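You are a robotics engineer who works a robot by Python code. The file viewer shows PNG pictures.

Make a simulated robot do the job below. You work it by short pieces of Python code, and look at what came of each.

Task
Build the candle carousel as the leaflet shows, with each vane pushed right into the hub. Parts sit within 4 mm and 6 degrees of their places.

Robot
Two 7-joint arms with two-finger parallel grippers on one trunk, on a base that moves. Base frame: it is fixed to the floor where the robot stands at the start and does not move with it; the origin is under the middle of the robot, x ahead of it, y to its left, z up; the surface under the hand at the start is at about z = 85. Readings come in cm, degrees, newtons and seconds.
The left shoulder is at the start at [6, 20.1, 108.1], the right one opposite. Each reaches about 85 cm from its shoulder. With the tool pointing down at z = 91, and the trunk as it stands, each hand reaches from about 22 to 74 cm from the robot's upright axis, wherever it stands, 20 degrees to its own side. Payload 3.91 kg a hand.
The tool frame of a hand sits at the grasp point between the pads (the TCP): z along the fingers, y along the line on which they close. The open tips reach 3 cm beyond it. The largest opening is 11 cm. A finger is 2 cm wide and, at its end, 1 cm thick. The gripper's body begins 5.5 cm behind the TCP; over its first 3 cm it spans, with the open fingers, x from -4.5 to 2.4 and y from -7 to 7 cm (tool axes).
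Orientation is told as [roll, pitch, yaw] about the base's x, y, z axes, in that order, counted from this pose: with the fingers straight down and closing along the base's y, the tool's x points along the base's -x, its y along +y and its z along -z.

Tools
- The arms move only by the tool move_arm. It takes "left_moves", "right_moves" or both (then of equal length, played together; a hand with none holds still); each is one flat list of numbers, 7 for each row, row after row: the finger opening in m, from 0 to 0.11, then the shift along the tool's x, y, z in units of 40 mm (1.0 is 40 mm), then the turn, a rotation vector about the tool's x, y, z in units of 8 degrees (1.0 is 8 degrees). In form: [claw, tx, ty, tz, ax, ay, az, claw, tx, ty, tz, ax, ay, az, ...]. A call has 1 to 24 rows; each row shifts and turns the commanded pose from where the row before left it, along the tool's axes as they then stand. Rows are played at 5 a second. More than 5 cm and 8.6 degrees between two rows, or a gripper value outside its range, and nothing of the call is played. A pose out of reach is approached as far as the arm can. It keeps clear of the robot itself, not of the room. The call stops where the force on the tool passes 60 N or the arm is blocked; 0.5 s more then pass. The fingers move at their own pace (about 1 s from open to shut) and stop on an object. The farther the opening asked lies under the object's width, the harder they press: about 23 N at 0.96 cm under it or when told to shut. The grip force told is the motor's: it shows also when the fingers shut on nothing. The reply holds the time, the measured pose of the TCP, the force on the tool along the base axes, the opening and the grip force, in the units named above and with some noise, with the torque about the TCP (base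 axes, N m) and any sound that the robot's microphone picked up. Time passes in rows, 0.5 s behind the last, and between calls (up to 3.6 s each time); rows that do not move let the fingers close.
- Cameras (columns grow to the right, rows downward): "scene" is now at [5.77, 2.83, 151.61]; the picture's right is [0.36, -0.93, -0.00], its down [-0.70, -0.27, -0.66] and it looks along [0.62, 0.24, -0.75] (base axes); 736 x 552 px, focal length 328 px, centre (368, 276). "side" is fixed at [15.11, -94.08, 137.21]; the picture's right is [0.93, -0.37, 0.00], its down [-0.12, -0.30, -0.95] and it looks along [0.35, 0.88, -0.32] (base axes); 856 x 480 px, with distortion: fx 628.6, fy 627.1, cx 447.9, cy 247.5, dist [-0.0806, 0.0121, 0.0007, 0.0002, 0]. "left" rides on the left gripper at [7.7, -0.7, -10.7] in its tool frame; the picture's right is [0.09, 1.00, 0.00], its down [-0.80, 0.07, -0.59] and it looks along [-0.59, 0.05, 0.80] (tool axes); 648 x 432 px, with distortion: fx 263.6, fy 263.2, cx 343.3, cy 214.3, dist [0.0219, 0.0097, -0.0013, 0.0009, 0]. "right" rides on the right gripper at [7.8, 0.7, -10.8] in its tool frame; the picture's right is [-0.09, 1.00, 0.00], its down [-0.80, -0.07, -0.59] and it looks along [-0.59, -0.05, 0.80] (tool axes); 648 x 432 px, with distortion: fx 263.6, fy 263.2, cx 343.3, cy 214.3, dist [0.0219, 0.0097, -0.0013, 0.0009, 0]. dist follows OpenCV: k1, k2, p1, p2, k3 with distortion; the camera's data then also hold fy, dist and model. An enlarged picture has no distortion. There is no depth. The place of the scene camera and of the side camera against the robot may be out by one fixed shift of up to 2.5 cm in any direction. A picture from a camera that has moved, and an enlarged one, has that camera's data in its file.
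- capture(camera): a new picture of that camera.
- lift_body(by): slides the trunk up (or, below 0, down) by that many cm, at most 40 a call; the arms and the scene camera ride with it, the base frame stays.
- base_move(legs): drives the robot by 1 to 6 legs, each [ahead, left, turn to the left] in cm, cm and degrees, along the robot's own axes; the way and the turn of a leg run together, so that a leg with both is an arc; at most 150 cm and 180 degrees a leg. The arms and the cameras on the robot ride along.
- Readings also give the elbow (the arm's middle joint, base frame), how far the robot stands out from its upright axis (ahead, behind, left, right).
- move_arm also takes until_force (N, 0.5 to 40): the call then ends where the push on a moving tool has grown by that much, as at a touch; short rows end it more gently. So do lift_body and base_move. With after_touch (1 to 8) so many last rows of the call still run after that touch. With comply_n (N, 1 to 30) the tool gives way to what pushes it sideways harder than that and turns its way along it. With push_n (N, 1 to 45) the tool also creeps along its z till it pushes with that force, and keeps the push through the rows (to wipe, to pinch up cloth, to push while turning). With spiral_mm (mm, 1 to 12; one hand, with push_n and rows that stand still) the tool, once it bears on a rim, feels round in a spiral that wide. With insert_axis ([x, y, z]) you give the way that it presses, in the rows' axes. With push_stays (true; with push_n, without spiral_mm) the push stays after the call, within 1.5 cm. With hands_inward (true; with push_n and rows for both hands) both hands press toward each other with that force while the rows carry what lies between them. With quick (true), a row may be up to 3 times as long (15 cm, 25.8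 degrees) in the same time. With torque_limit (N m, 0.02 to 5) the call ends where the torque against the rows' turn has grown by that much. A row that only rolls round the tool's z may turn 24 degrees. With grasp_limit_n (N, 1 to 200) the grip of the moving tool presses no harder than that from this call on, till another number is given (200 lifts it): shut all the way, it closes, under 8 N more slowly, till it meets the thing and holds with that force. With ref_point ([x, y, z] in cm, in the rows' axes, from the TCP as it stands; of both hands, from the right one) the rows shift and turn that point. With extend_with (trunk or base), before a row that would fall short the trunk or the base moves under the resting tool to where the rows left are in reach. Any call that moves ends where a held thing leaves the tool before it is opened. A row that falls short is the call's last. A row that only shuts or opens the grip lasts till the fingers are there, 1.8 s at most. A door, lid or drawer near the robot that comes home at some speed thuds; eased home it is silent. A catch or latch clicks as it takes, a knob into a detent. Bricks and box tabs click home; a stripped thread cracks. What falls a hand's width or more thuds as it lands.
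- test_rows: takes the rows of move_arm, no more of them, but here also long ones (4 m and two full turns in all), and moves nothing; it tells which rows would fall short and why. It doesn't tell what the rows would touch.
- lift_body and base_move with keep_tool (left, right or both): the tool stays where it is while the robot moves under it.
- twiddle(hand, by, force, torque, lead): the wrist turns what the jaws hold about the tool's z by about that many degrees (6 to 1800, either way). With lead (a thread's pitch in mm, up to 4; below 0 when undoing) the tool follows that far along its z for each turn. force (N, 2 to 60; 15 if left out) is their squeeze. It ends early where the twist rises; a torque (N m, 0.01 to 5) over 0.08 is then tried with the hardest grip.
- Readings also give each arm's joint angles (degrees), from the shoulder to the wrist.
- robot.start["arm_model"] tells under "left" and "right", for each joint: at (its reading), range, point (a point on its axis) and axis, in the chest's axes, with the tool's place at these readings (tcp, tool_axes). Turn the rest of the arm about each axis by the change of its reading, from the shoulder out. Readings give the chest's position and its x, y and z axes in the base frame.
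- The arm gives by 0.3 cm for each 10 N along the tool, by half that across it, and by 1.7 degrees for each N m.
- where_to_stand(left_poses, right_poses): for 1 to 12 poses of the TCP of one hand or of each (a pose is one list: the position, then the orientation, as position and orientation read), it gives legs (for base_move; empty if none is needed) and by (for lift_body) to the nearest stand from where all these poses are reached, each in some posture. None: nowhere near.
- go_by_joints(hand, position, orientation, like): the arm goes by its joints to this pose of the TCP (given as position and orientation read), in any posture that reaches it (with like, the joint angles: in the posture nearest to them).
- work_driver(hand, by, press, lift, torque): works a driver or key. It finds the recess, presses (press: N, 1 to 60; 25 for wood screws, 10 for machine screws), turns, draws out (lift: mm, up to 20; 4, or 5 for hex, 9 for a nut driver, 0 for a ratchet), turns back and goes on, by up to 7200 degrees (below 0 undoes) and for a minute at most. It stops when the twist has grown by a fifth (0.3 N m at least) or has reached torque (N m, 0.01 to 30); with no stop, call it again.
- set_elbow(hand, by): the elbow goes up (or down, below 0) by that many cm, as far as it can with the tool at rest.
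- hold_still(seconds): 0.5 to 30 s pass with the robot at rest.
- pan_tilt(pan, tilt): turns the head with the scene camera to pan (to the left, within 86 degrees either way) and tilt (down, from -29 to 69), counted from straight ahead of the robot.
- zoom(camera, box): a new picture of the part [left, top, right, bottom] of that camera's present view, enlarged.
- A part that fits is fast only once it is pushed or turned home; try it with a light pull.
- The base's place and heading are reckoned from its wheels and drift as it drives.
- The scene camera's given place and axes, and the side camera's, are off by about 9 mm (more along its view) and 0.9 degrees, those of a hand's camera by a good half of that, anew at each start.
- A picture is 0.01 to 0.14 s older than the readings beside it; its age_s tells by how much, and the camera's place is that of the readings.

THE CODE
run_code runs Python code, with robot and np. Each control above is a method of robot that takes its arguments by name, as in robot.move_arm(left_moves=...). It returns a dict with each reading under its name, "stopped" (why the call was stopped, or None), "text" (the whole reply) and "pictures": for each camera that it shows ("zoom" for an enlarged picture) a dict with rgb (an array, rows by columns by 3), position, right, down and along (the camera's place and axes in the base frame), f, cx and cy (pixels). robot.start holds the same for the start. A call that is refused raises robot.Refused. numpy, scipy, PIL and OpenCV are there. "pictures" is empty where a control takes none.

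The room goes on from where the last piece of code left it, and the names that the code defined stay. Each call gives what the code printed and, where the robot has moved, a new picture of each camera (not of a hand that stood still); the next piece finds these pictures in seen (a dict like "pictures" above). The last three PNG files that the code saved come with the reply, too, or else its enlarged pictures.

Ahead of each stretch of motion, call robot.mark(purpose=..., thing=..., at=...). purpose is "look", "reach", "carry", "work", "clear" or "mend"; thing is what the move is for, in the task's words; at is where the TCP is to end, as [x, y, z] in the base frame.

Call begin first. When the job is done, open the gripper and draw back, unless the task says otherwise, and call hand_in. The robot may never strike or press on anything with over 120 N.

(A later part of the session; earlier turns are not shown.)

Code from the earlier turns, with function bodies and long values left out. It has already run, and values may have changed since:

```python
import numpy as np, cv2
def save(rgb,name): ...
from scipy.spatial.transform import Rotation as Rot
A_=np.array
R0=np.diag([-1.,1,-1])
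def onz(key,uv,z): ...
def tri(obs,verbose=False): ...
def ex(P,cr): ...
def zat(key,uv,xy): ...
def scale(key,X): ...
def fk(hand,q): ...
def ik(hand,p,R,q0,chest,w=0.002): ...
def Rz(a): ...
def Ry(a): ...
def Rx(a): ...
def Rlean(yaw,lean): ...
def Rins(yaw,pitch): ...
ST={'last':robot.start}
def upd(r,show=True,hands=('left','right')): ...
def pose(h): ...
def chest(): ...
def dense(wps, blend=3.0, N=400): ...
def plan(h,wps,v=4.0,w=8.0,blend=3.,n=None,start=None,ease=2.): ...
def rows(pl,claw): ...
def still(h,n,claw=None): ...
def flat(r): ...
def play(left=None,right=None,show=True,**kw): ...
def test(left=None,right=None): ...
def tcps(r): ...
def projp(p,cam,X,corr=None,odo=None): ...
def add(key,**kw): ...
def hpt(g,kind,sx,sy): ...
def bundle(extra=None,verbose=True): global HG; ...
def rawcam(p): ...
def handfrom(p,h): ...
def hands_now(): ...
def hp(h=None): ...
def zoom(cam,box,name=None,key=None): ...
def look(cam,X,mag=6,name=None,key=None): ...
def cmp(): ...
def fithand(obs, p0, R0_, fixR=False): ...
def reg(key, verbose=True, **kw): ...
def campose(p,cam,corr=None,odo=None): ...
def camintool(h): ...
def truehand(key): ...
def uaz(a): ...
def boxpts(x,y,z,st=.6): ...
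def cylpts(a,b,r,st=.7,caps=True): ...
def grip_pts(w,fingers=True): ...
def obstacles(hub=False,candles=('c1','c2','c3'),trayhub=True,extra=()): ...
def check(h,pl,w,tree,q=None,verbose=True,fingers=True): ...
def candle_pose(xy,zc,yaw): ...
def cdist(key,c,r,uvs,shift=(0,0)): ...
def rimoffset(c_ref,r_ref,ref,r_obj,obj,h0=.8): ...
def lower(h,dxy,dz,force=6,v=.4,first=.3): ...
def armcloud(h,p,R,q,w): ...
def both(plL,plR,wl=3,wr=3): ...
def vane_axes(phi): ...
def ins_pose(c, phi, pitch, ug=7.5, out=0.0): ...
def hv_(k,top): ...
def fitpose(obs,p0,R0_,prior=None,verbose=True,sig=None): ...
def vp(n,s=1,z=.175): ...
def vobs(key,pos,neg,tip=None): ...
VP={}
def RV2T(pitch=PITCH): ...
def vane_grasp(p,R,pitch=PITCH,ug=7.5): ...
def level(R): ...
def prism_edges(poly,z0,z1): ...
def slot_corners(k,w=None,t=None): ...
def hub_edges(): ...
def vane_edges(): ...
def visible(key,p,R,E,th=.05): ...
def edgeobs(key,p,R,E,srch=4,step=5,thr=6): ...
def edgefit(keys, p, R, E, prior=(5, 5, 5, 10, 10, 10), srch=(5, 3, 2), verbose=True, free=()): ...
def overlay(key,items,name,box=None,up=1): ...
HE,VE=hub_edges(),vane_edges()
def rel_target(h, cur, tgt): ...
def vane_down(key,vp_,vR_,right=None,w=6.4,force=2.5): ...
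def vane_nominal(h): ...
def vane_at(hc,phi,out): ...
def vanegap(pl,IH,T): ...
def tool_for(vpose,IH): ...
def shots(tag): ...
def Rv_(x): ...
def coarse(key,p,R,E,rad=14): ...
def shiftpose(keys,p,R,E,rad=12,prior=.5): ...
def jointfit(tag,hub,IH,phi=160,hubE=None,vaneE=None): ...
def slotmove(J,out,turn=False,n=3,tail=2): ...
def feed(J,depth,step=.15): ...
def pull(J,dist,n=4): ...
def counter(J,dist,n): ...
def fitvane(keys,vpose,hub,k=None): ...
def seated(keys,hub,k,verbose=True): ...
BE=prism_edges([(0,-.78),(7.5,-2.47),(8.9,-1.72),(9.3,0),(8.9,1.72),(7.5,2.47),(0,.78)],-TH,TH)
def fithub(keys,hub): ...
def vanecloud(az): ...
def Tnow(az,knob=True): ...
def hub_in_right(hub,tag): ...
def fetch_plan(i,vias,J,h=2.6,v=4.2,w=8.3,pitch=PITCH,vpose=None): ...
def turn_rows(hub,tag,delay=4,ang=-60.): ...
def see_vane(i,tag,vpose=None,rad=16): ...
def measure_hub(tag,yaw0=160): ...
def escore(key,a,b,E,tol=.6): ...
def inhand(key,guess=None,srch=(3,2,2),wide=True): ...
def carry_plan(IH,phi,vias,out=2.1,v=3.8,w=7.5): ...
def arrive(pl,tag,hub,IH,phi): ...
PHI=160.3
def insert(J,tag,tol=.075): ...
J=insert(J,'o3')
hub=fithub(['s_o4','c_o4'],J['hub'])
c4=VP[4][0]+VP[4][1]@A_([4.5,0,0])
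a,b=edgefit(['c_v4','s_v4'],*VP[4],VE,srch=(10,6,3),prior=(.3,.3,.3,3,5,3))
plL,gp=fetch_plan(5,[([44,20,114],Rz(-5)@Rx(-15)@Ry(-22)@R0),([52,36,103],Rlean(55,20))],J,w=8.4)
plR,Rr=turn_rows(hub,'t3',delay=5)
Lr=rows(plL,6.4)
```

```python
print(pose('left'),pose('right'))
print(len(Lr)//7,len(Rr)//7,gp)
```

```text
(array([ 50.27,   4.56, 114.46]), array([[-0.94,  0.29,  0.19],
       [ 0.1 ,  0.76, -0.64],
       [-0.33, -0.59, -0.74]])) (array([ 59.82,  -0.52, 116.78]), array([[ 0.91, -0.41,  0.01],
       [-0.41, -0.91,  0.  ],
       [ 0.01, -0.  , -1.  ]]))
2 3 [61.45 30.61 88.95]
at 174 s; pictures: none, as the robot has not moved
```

```python
for p,R in plL: print(np.round(p,1),np.round(Rot.from_matrix(R@R0.T).as_euler('xyz',degrees=True),0))
print({k:v for k,v in ST['last'].items() if 'elbow' in k or 'joint' in k})
q=A_(ST['last']['left_joint angles'],float)
T=Tnow([100,40,-20]); T2=Tnow([160,100,40])
for p,R in plL:
    q,e,pts=ik('left',p,R,q,chest(),w=.01)
    arm=cylpts(pts[3],pts[5],5.5,1.5,False)
    print(np.round(q),np.round(pts[3],1),np.round(pts[5],1),T.query(arm)[0].min().round(1),T2.query(arm)[0].min().round(1))
```

```text
[ 50.3   4.6 114.5] [-38. -19.  -6.]
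[ 49.9   5.2 115.2] [-38. -19.  -6.]
[ 48.8   7.5 117. ] [-38. -19.  -6.]
[ 47.3  11.3 116.6] [-32. -20.  -4.]
[ 45.9  15.1 115.5] [-25. -20.  -2.]
[ 44.5  18.8 114.3] [-18. -21.   1.]
[ 44.8  21.7 112.8] [-15. -20.   7.]
[ 45.9  23.9 111.3] [-12. -20.  14.]
[ 47.   26.  109.8] [-10. -19.  21.]
[ 48.1  28.2 108.3] [ -8. -19.  29.]
[ 49.2  30.4 106.8] [ -6. -19.  36.]
[ 50.3  32.6 105.3] [ -3. -19.  43.]
[ 51.4  34.8 103.9] [ -1. -20.  51.]
[ 52.9  35.5 102.3] [  0. -20.  59.]
[ 54.9  34.4 100.7] [  0. -21.  67.]
[56.9 33.3 99.1] [  0. -22.  75.]
[58.9 32.2 97.5] [  0. -23.  83.]
[61.  31.1 95.6] [  0. -24.  92.]
[61.5 30.8 92.6] [ -0. -24.  94.]
[61.5 30.8 91.5] [ -0. -24.  94.]
{'left_joint angles': [0.8, 17.7, 15.6, 109.3, 20.4, 39.1, -15.8], 'left_elbow': [22.19, 31.44, 143.95], 'right_joint angles': [-11.6, 50.4, 37.1, 59.7, -43.0, 91.7, -110.8], 'right_elbow': [37.42, -22.64, 136.07], "left joints allow a turn about the tool's z of": [230.0, -200.0]}
[ -1.  17.  16. 110.  20.  39. -14.] [ 22.5  31.9 144. ] [ 46.3  17.8 129.6] 19.1 19.1
[ -0.  15.  16. 110.  20.  40. -14.] [ 21.6  32.1 144.2] [ 45.9  18.5 130.3] 19.9 19.9
[  1.  10.  15. 111.  20.  45. -14.] [ 18.7  32.4 144.8] [ 44.7  20.5 132.3] 22.4 22.4
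[  2.   4.  13. 114.  14.  45. -10.] [ 15.3  32.6 145.2] [ 42.2  22.5 133. ] 25.1 25.1
[  4.  -1.  12. 118.   6.  44.  -5.] [ 12.4  32.5 145.4] [ 39.7  23.9 132.9] 27.3 27.2
[  6.  -5.  11. 122.  -3.  43.  -0.] [ 10.   32.2 145.4] [ 37.5  25.2 132.5] 29.0 28.6
[  9.  -5.  11. 123. -11.  40.   9.] [ 10.1  32.1 145.4] [ 37.4  26.  131.4] 28.8 28.5
[ 10.  -2.  11. 123. -19.  38.  21.] [ 11.7  32.3 145.4] [ 38.4  26.5 130.2] 27.7 27.7
[ 10.   1.   9. 122. -27.  37.  34.] [ 13.6  32.6 145.3] [ 39.6  27.1 128.9] 26.4 26.4
[ 10.   5.   7. 121. -35.  37.  46.] [ 15.7  32.9 145. ] [ 41.   27.6 127.6] 25.0 25.0
[  9.   9.   4. 118. -42.  38.  58.] [ 18.1  33.1 144.7] [ 42.7  28.2 126.2] 23.4 23.4
[  8.  13.   1. 115. -47.  39.  68.] [ 20.5  33.2 144.1] [ 44.6  28.9 124.7] 21.8 21.8
[  7.  18.  -2. 112. -51.  41.  76.] [ 23.1  33.1 143.3] [ 46.7  29.7 123.2] 20.3 20.3
[  5.  23.  -4. 108. -53.  43.  86.] [ 26.2  32.6 142.3] [ 49.2  29.4 121.5] 18.0 18.0
[  1.  30.  -6. 103. -53.  46.  97.] [ 29.5  31.3 141. ] [ 52.1  27.6 119.8] 14.7 14.7
[ -1.  36.  -8.  97. -51.  49. 105.] [ 32.6  29.8 139.4] [ 55.1  25.8 118.1] 11.6 11.6
[ -3.  42.  -9.  91. -49.  53. 112.] [ 35.5  28.3 137.4] [ 58.1  24.2 116.4] 9.0 9.0
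[ -4.  49.  -9.  83. -46.  57. 119.] [ 38.2  26.8 135. ] [ 61.2  22.8 114.4] 7.2 7.2
[ -4.  53. -10.  81. -46.  56. 122.] [ 39.9  26.2 133. ] [ 62.   22.5 111.3] 6.6 6.6
[ -3.  55. -10.  81. -46.  55. 122.] [ 40.3  26.1 132.4] [ 62.   22.5 110.3] 6.6 6.6
at 174 s; pictures: none, as the robot has not moved
```

```python
robot.mark(purpose="reach",thing="fourth vane, while the hub is turned to the next slot",at=[float(x) for x in gp])
r=play(Lr,Rr)
print(r['left_elbow'] if 'left_elbow' in r else '')
vq=see_vane(5,'v5a'); hub=measure_hub('t3b')
print(vq[0],Rot.from_matrix(vq[1]).as_euler('xyz',degrees=True))
```

```text
t 179.7 stopped None
 left p [61.5  30.93 91.74] o [  0.2 -24.2  93.9] F [ 0.  -0.4 -0.2] M [0.01 0.01 0.  ] w 6.39 g 0.1 q [ -3.  56. -12.  79. -44.  54. 120.]
 right p [ 59.68  -0.81 116.89] o [ -0.4   0.  156.2] F [-0.1 -0.6  0.2] M [-0.02  0.01 -0.01] w 2.80 g 0.1 q [ -11.   50.   37.   60.  -42.   92. -111.]
  * left joints allow a turn about the tool's z of: [300.0, -110.0]
  * right joints allow a turn about the tool's z of: [320.0, -70.0]
 chest [  6.18  -0.21 114.22]
[39.67, 25.12, 131.92]
edgefit p [60.84 38.71 86.02] rpy [  0.01   0.31 -86.63] n 148 med 0.13
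hub [ 59.79  -0.71 111.89] [  1.64  -0.86 159.82] 251
[60.84 38.71 86.02] [  0.01   0.31 -86.63]
at 180 s; pictures: scene, right, left, side, a1.png
```

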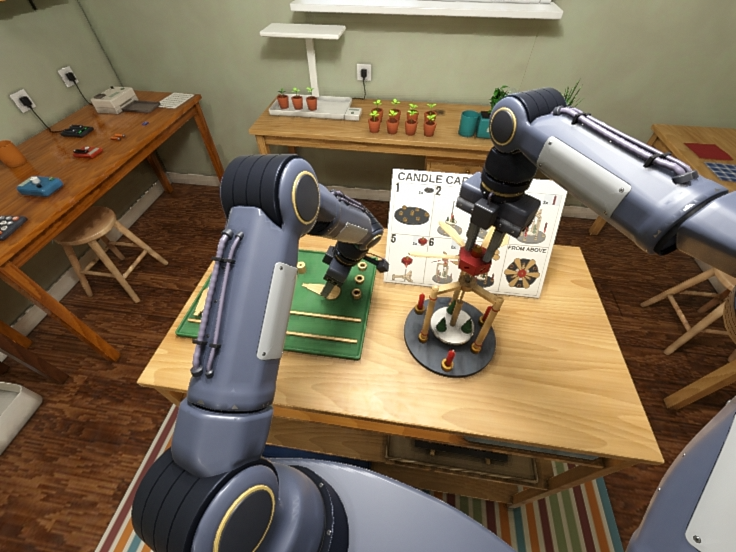

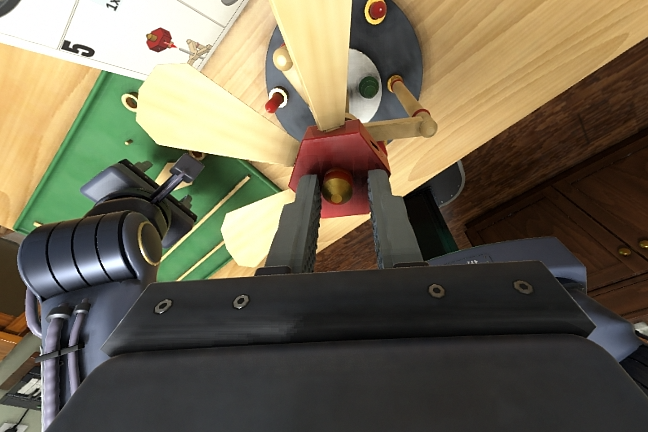

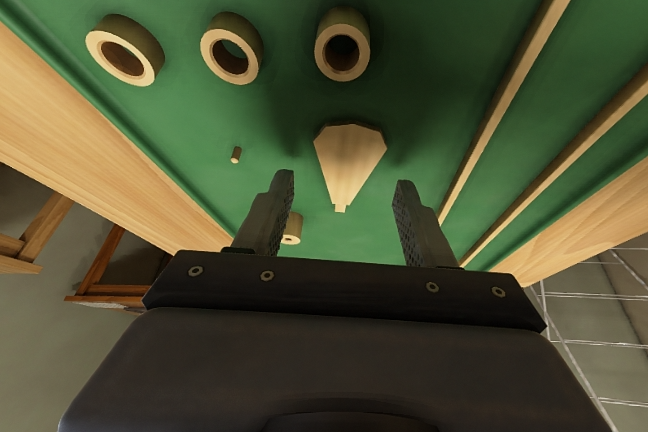

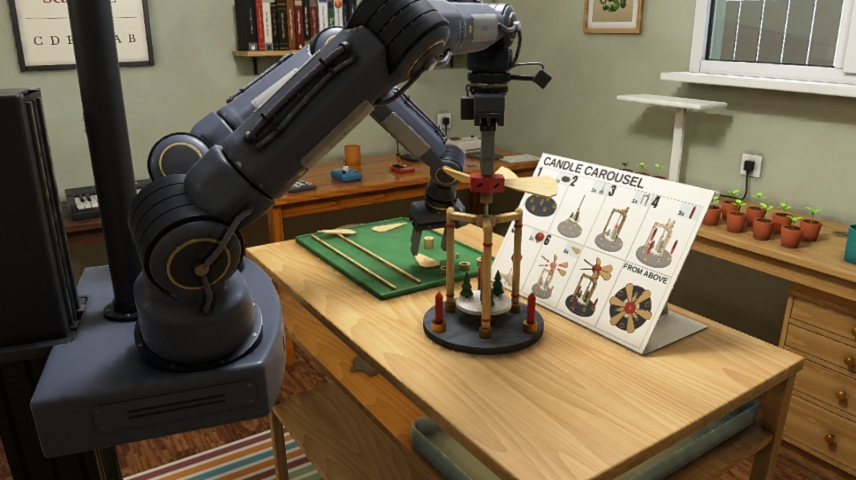

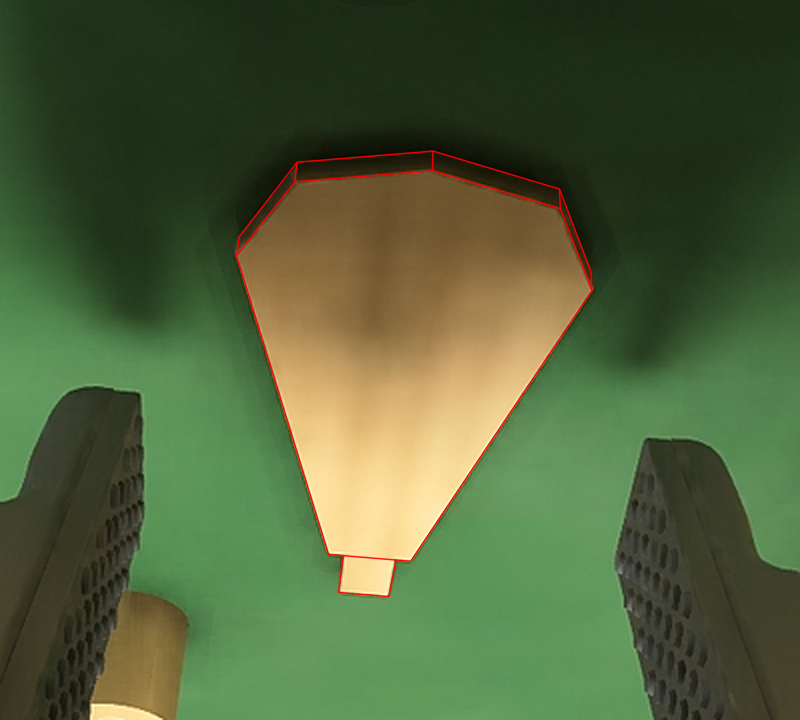

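```python
g=vane_grasp(vq[0],level(vq[1]))
robot.mark(purpose="reach",thing="fourth vane",at=[float(x) for x in g[0]])
r=vane_down('l_v5a',vq[0],level(vq[1]))
r=play(still('left',2,0))
look('left',vq[0]+vq[1]@A_([4.5,0,0]),2.2,None,'l_v5g')
(a,b),IH=inhand('l_v5g')
overlay('l_v5g',[(a,b,VE,(255,0,0))],'a1.png',(130,20,530,380),2)
```

```text
move [-0.21 -0.18 -2.8 ] [-0.01 -0.23 -0.61]
t 182.2 stopped stopped in row 4 (left hand): the force on the tool changed by as much as was asked; the commanded pose now lies on the row's line, as far along as the tool got
 left p [61.14 30.6  89.02] o [ -0.4 -23.8  93.7] F [ 0.  -0.8  1.3] M [-0.01  0.05  0.01] w 6.36 g 0.1 q [ -3.  59. -13.  80. -44.  50. 122.]
  * left joints allow a turn about the tool's z of: [300.0, -110.0]
  * stopped in row 4 (left hand): the force on the tool changed by as much as was asked; the commanded pose now lies on the row's line, as far along as the tool got
 chest [  6.18  -0.22 114.21]
height over plan [-0.15 -0.15  0.08]
t 183.3 stopped None
 left p [61.26 30.51 88.84] o [ -0.1 -23.9  93.8] F [0.5 1.2 1.7] M [0.04 0.   0.05] w 4.85 g 23.1 q [ -3.  59. -13.  79. -44.  50. 122.]
  * left_mean force: [-0.34, 0.43, 1.3]
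  * right_mean force: [0.01, -0.18, 0.07]
  * left joints allow a turn about the tool's z of: [300.0, -110.0]
 chest [  6.17  -0.21 114.22]
vertex in tool [0.54 0.02 3.09] turn [-0.25  0.55 -0.92] score 86
at 183 s; pictures: scene, left, side, a1.png
```

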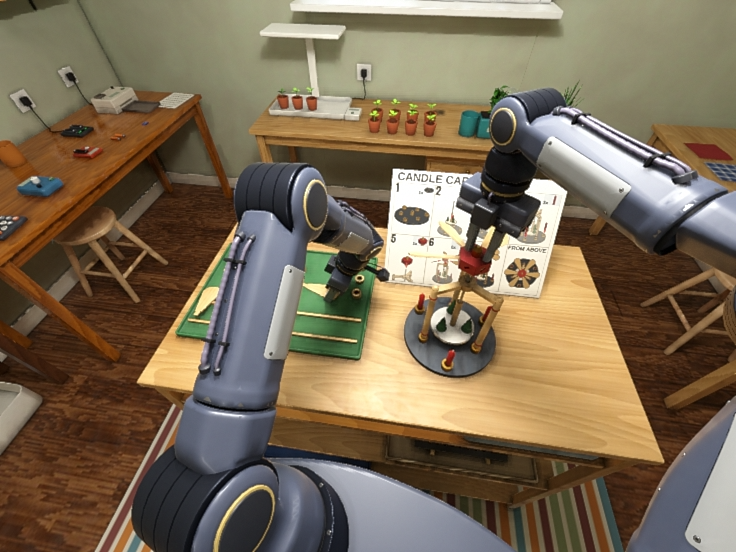

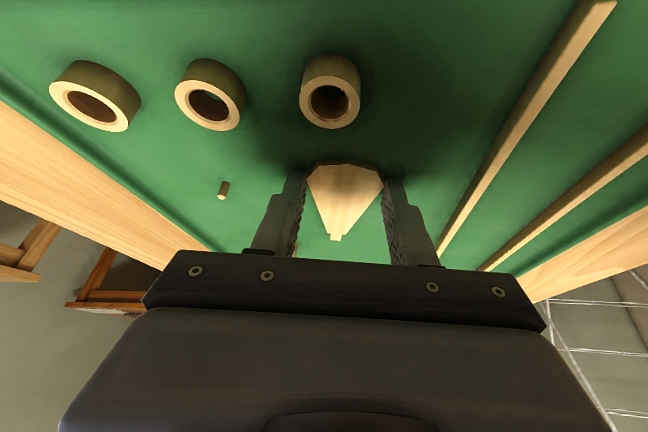

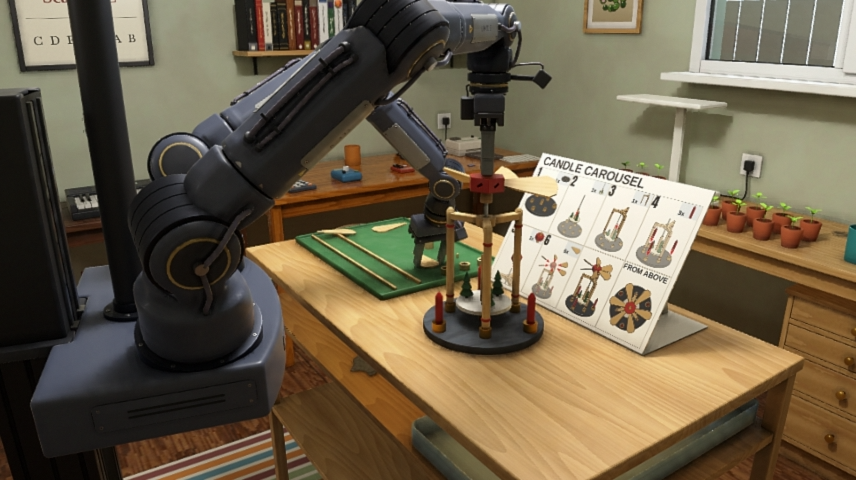

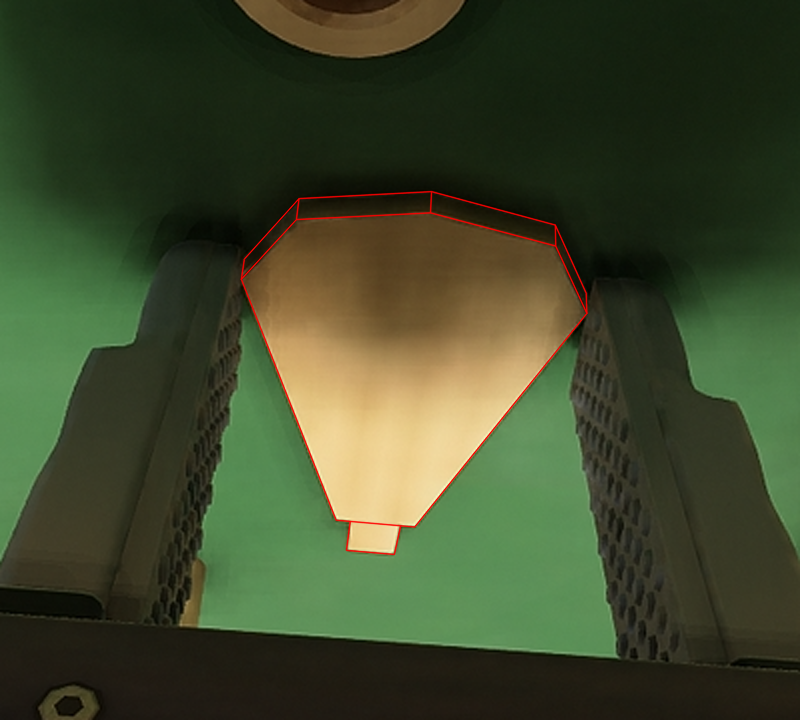

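```python
PHI=160
p,R=pose('left')
pl=carry_plan(IH,PHI,[(p+[0,.2,4],R),((51,35,104),.45),((43.5,20,112.5),.85)])
T=Tnow([100,40,-20])
print(len(pl)); check('left',pl,4.85,T); vanegap(pl,IH,T); both(pl,[pose('right')],4.85,2.8)
print(test(rows(pl,0)[:24],None) if 'test' in globals() else '')
for p_,R_ in pl: print(np.round(p_,1),np.round(Rot.from_matrix(R_@R0.T).as_euler('xyz',degrees=True),0))
```

```text
22
left hand gap [ 5.6  5.5  6.1  8.   7.5  8.6 10.6 13.6 16.7 18.1 17.1 16.1 15.7 14.5 13.  12.3 11.4 10.8 10.3  8.8  6.5  5.8] arm gap 6.2 low 85.7 ik 0.03 q [ 11.  13.  29. 114.  14.  38.  -7.]
vane gap [12.8 12.9 13.7 15.3 16.9 18.5 20.2 21.9 23.7 24.2 22.3 19.9 17.8 15.8 13.4 10.2  6.5  4.1  4.1  3.8  1.2  0.3]
arms gap [12.  11.8 11.6 12.1 12.9 14.8 17.4 20.  22.2 23.  22.6 21.6 20.3 18.5 17.  16.  14.7 13.3 12.1 10.   7.5  6.6]
21 rows; every row is in reach
None
[61.3 30.5 88.8] [ -0. -24.  94.]
[61.3 30.6 89.8] [ -0. -24.  94.]
[61.  30.8 92.5] [ -0. -23.  93.]
[59.6 31.4 94.6] [ -2. -21.  87.]
[58.2 32.  96.2] [ -4. -20.  81.]
[56.8 32.6 97.7] [ -6. -18.  74.]
[55.4 33.2 99.2] [ -8. -16.  68.]
[ 54.   33.8 100.8] [-10. -15.  62.]
[ 52.6  34.3 102.3] [-13. -14.  56.]
[ 51.2  34.5 103.8] [-15. -13.  50.]
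[ 50.   32.9 105.2] [-18. -13.  44.]
[ 48.8  30.6 106.5] [-20. -13.  38.]
[ 47.6  28.3 107.8] [-23. -13.  31.]
[ 46.5  26.  109.1] [-26. -13.  25.]
[ 45.3  23.6 110.4] [-28. -14.  19.]
[ 44.2  21.3 111.8] [-31. -14.  13.]
[ 43.6  18.  112.8] [-33. -15.   7.]
[ 43.8  14.4 113.4] [-35. -16.   3.]
[ 44.   10.8 114. ] [-36. -17.  -1.]
[ 45.    7.4 114.5] [-37. -18.  -5.]
[ 47.1   5.7 114.6] [-37. -18.  -5.]
[ 47.9   5.2 114.6] [-37. -18.  -5.]
at 183 s; pictures: scene, side
```

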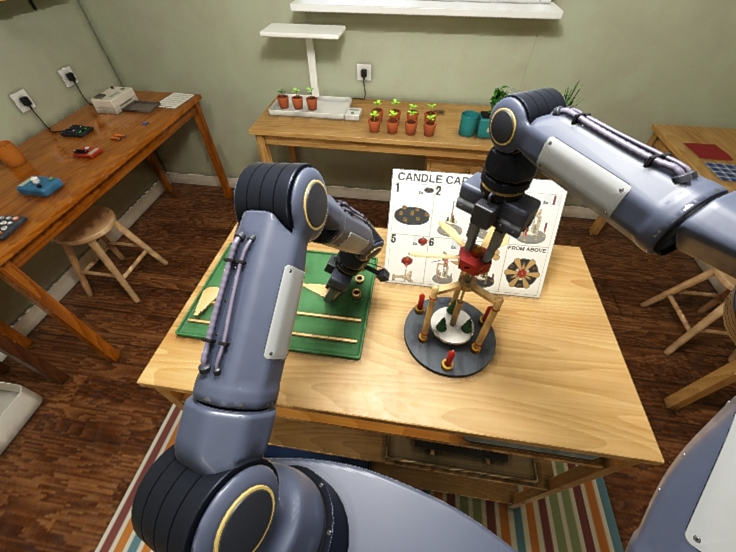

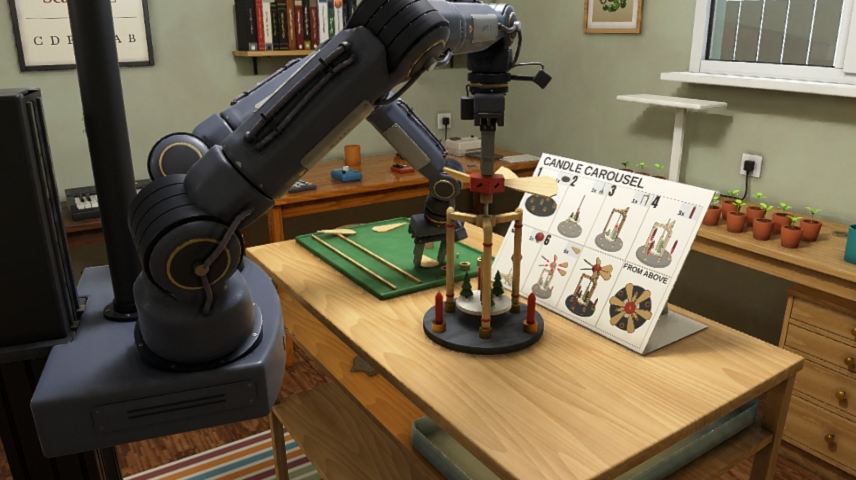

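```python
robot.mark(purpose="carry",thing="fourth vane",at=[float(x) for x in pl[-1][0]])
J=arrive(pl,'v5c',hub,IH,PHI)
```

```text
knob in right tool [ 0.08 -0.31  2.93]
t 188.9 stopped None
 left p [ 47.63   5.21 114.87] o [-37.5 -18.6  -5.5] F [-0.4 -0.1  0.4] M [-0.01  0.02  0.01] w 4.85 g 23.1 q [ 20.  15.  38. 114.  10.  38.  -6.]
 right p [ 59.79  -0.78 117.05] o [ -0.5   0.  156.2] F [0.9 0.4 5.3] M [ 0.02  0.   -0.01] w 1.70 g 23.0 q [ -12.   50.   37.   59.  -42.   92. -111.]
  * left_mean force: [-0.1, -0.01, -0.06]
  * right_mean force: [-0.1, 0.21, 4.23]
  * left joints allow a turn about the tool's z of: [230.0, -190.0]
  * right joints allow a turn about the tool's z of: [320.0, -70.0]
 chest [  6.18  -0.12 114.23]
vertex in tool [0.55 0.02 3.11] turn [-0.2   0.39 -0.93] score 86
hub [ 59.69  -1.1  111.93] [  1.02  -0.89 159.8 ] med 0.28
tab in slot (out,across,normal) [1.17 0.43 0.07] turn about these [-0.83  0.12 -0.95]
at 189 s; pictures: scene, right, left, side, a1.png
```

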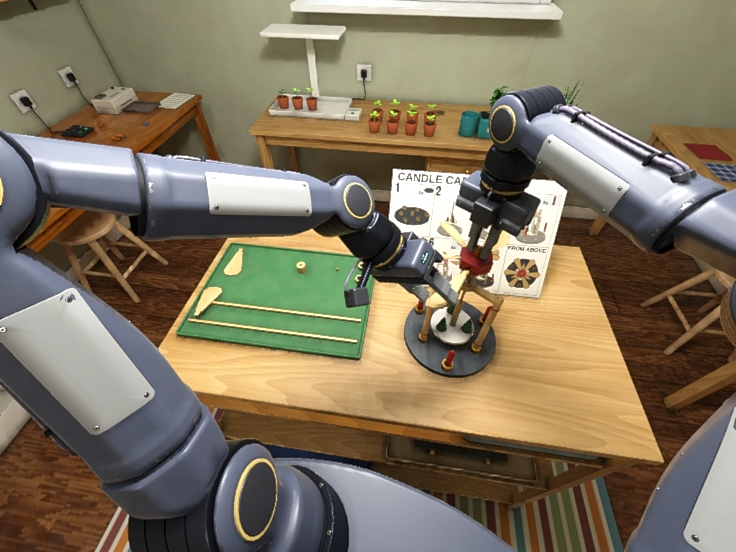

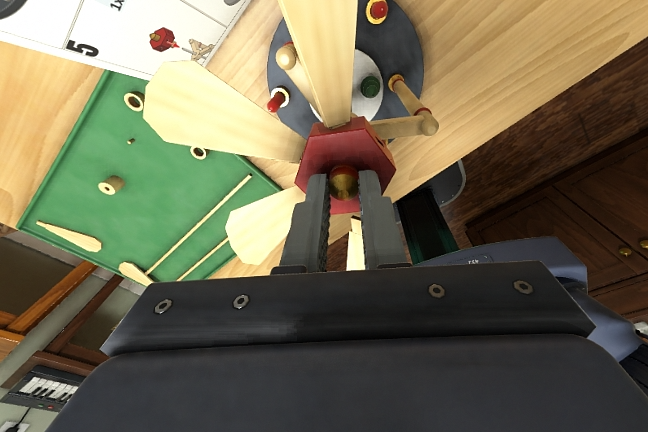

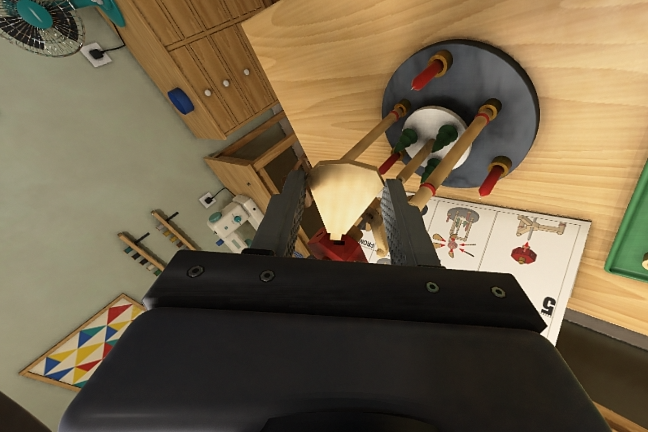

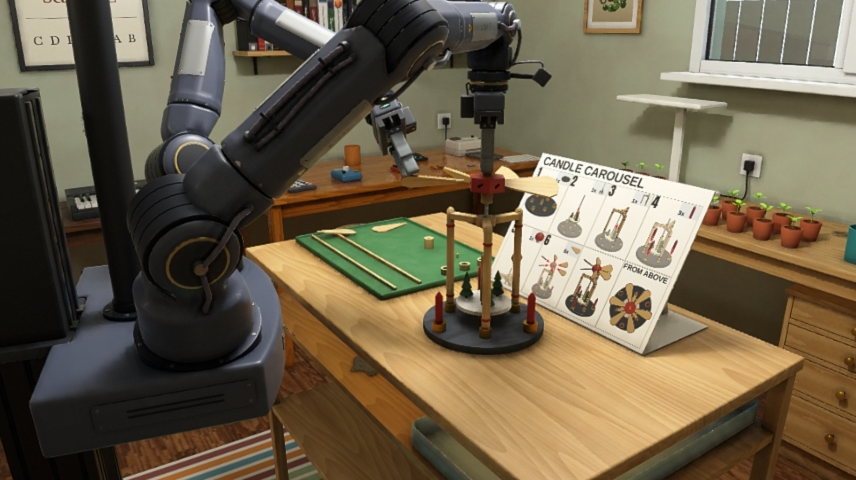

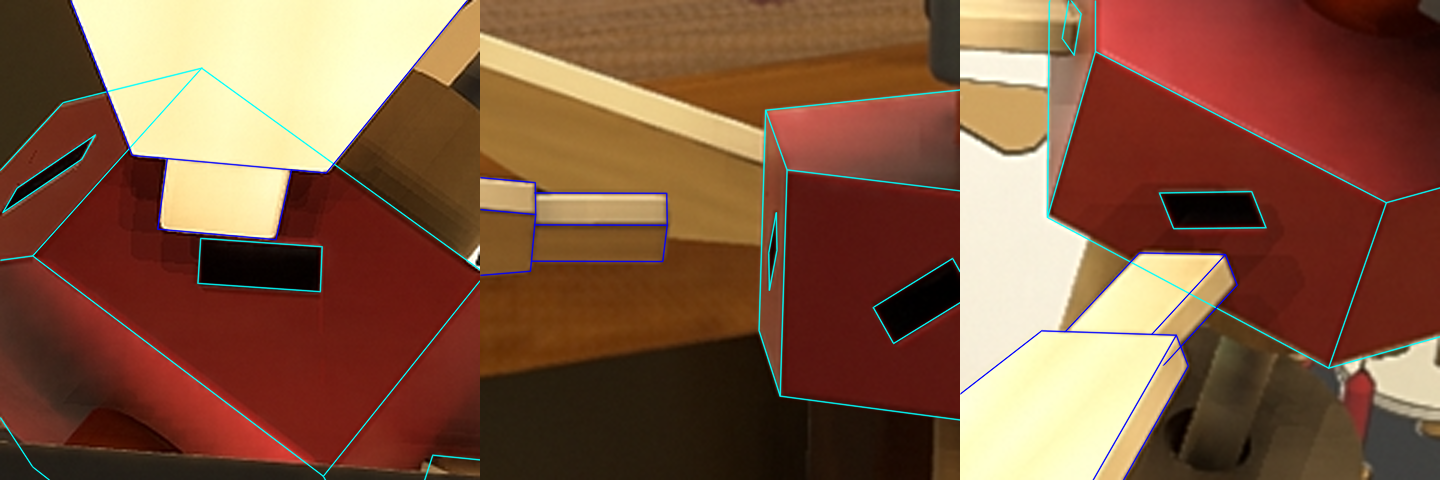

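```python
robot.mark(purpose="carry",thing="fourth vane",at=[float(x) for x in pose('left')[0]-J['S']@(J['e']-[.2,0,0])])
r=play(slotmove(J,.2,turn=True,n=3)); shots('v5d'); J=jointfit('v5d',J['hub'],J['IH'],PHI)
```

```text
t 190.8 stopped None
 left p [ 48.76   5.11 114.35] o [-37.9 -17.7  -4.4] F [ 0.   0.3 -0.4] M [-0.01  0.01 -0.02] w 4.85 g 23.2 q [ 19.  18.  37. 112.   9.  38.  -4.]
  * left_mean force: [0.04, 0.02, -0.11]
  * right_mean force: [-0.02, 0.0, 5.9]
  * left joints allow a turn about the tool's z of: [230.0, -190.0]
 chest [  6.19  -0.11 114.22]
vertex in tool [0.56 0.02 3.08] turn [-0.52  0.33 -1.01] score 88
hub [ 59.71  -1.06 111.93] [  1.04  -0.85 159.85] med 0.2
tab in slot (out,across,normal) [ 0.13 -0.24 -0.18] turn about these [-0.27 -0.19  0.34]
at 191 s; pictures: scene, left, side, a1.png
```

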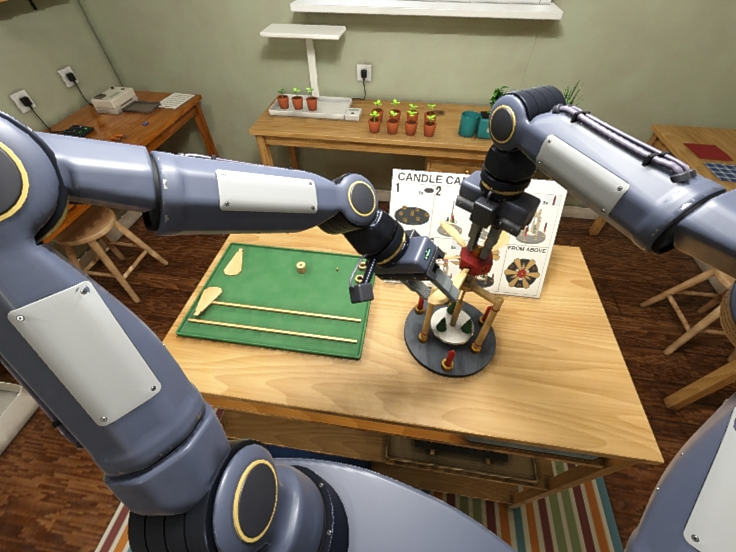

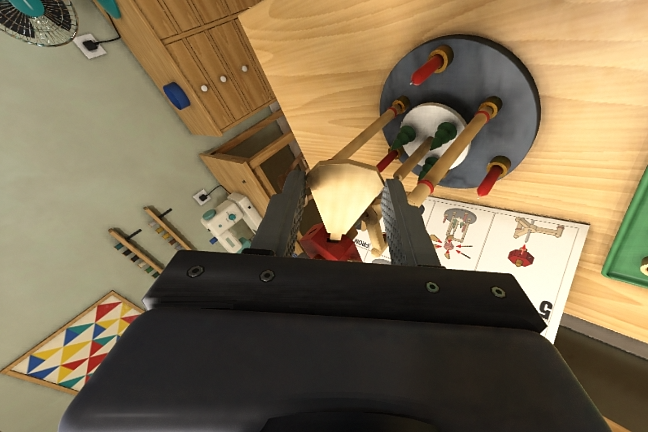

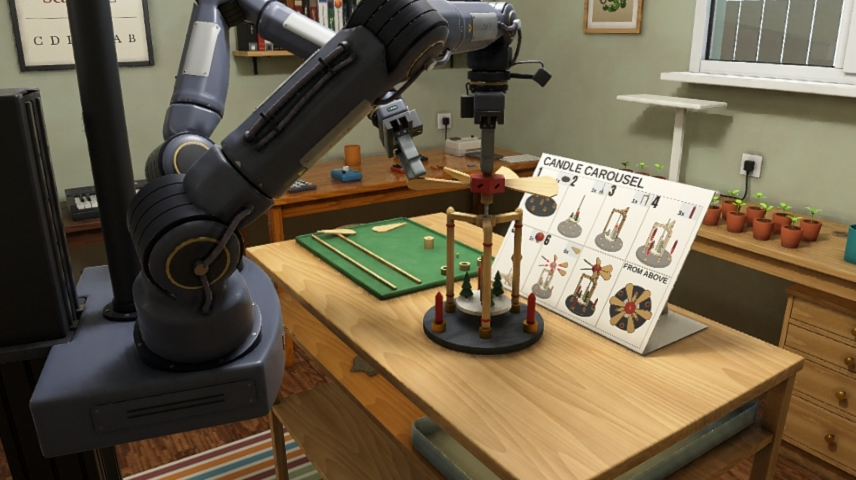

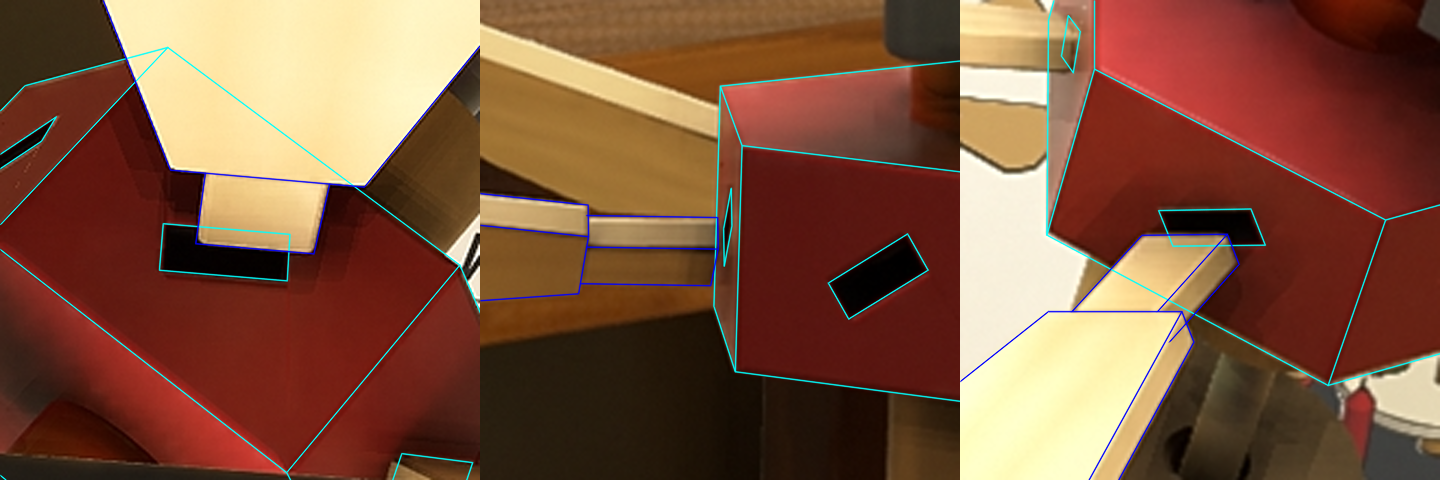

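```python
robot.mark(purpose="work",thing="fourth vane, pushed into the hub",at=[float(x) for x in pose('left')[0]-J['S']@(J['e']-[-1.39,0,0])])
J=insert(J,'v5e')
```

```text
vertex in tool [0.57 0.02 3.07] turn [-0.22  0.25 -0.93] score 88
hub [ 59.73  -1.   111.91] [  0.98  -0.91 159.88] med 0.29
tab in slot (out,across,normal) [ 0.14 -0.04 -0.01] turn about these [-0.21 -0.11  0.31]
t 194.3 stopped None
 left p [ 50.31   4.63 114.64] o [-38.2 -17.5  -5. ] F [-2.8  1.5  0.2] M [ 0.06  0.04 -0.04] w 4.85 g 22.9 q [ 16.  20.  36. 108.   7.  39.  -2.]
  * left joints allow a turn about the tool's z of: [230.0, -190.0]
 chest [  6.19  -0.12 114.22]
vertex in tool [0.57 0.02 3.1 ] turn [-0.13  0.22 -0.45] score 82
hub [ 59.87  -1.11 111.91] [  0.9   -0.63 159.72] med 0.21
tab in slot (out,across,normal) [-1.38 -0.02 -0.01] turn about these [ 0.37 -0.75  0.68]
at 194 s; pictures: scene, left, side, a1.png
```

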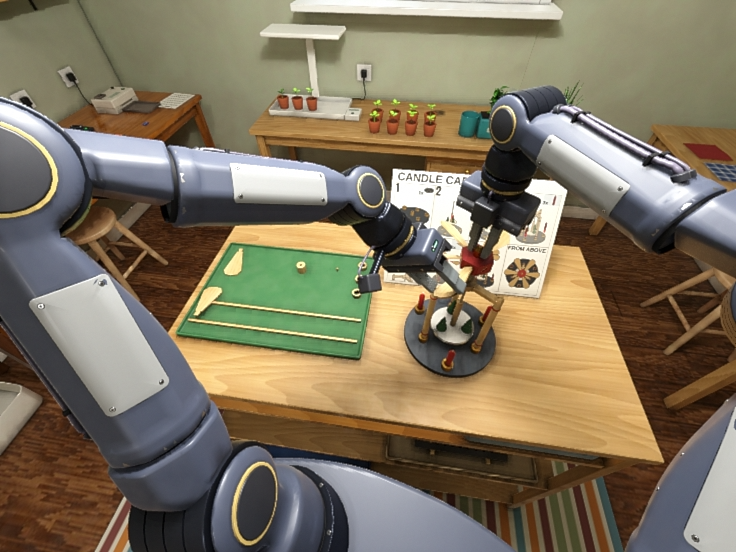

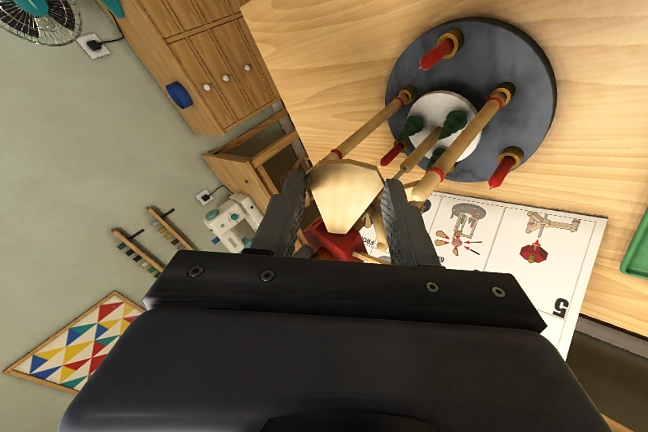

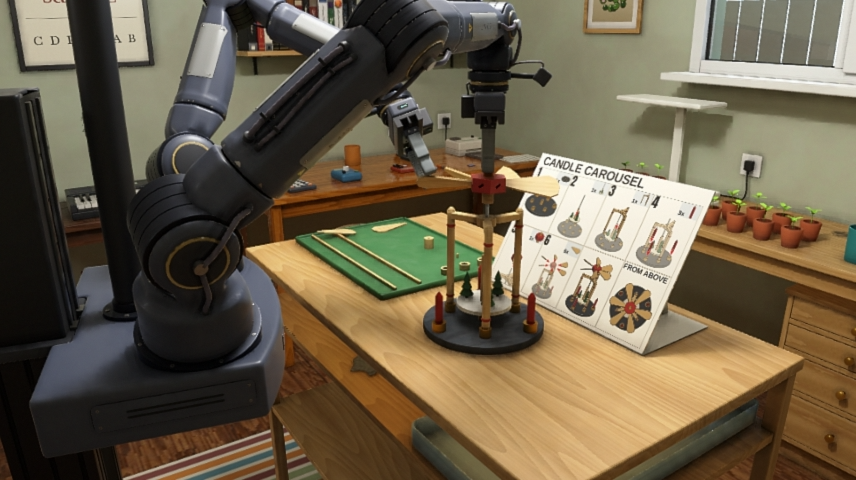

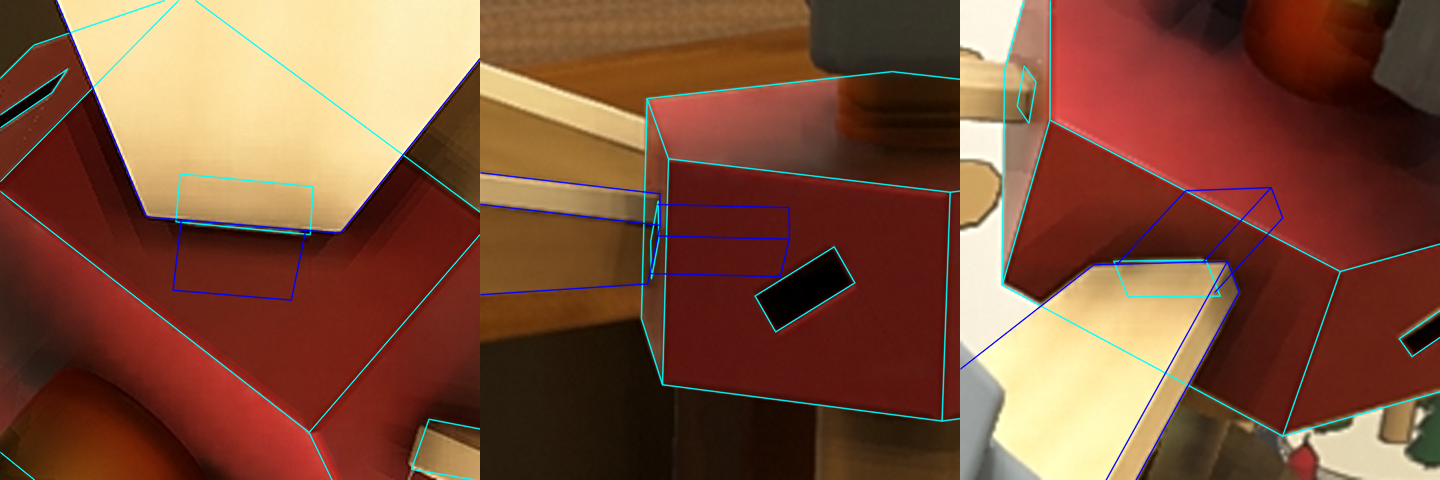

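```python
robot.mark(purpose="clear",thing="fourth vane",at=[float(x) for x in pose('left')[0]])
r=play(still('left',1,6.4))
shots('v5f'); hub=fithub(['s_v5f','c_v5f'],J['hub'])
ims=[]
fits=[seated(['s_v5f','c_v5f'],hub,k) for k in (0,-1,-2,-3)]
for key in ('s_v5f','c_v5f'):
    im=overlay(key,[(*hub,HE,(0,255,255))]+[(a,b,BE,(0,0,255)) for a,b in fits],None,None,1); ims.append(cv2.resize(im,(800,int(800*im.shape[0]/im.shape[1]))))
h=max(i.shape[0] for i in ims); save(np.concatenate([np.pad(i,((0,h-i.shape[0]),(0,0),(0,0))) for i in ims],1),'a1.png')
print(hub_in_right(hub,'v5f'))
```

```text
t 195.2 stopped None
 left p [ 50.41   4.38 114.67] o [-38.  -17.6  -4.8] F [-0.2  0.8 -0.8] M [-0.03 -0.01 -0.02] w 6.47 g 0.0 q [ 16.  20.  36. 108.   7.  38.  -2.]
  * left_mean force: [-1.33, 0.36, -0.13]
  * right_mean force: [1.23, -0.65, 6.14]
  * left joints allow a turn about the tool's z of: [230.0, -190.0]
 chest [  6.19  -0.12 114.22]
edgefit p [ 59.79  -0.93 111.89] rpy [  0.66  -0.84 159.92] n 377 med 0.31
face 0 shoulder in slot [ 0.06 -0.01 -0.  ] turn [ 0.09  1.99 -0.63] total 2.1 score 262
face -1 shoulder in slot [ 0.08  0.1  -0.01] turn [-0.04  1.8  -2.25] total 2.9 score 138
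face -2 shoulder in slot [ 0.02 -0.02 -0.04] turn [ 0.14  1.47 -3.35] total 3.7 score 89
face -3 shoulder in slot [ 0.01 -0.07  0.02] turn [-1.4   2.07 -3.04] total 3.9 score 115
[0.15 0.06 3.23]
at 195 s; pictures: scene, left, side, a1.png
```

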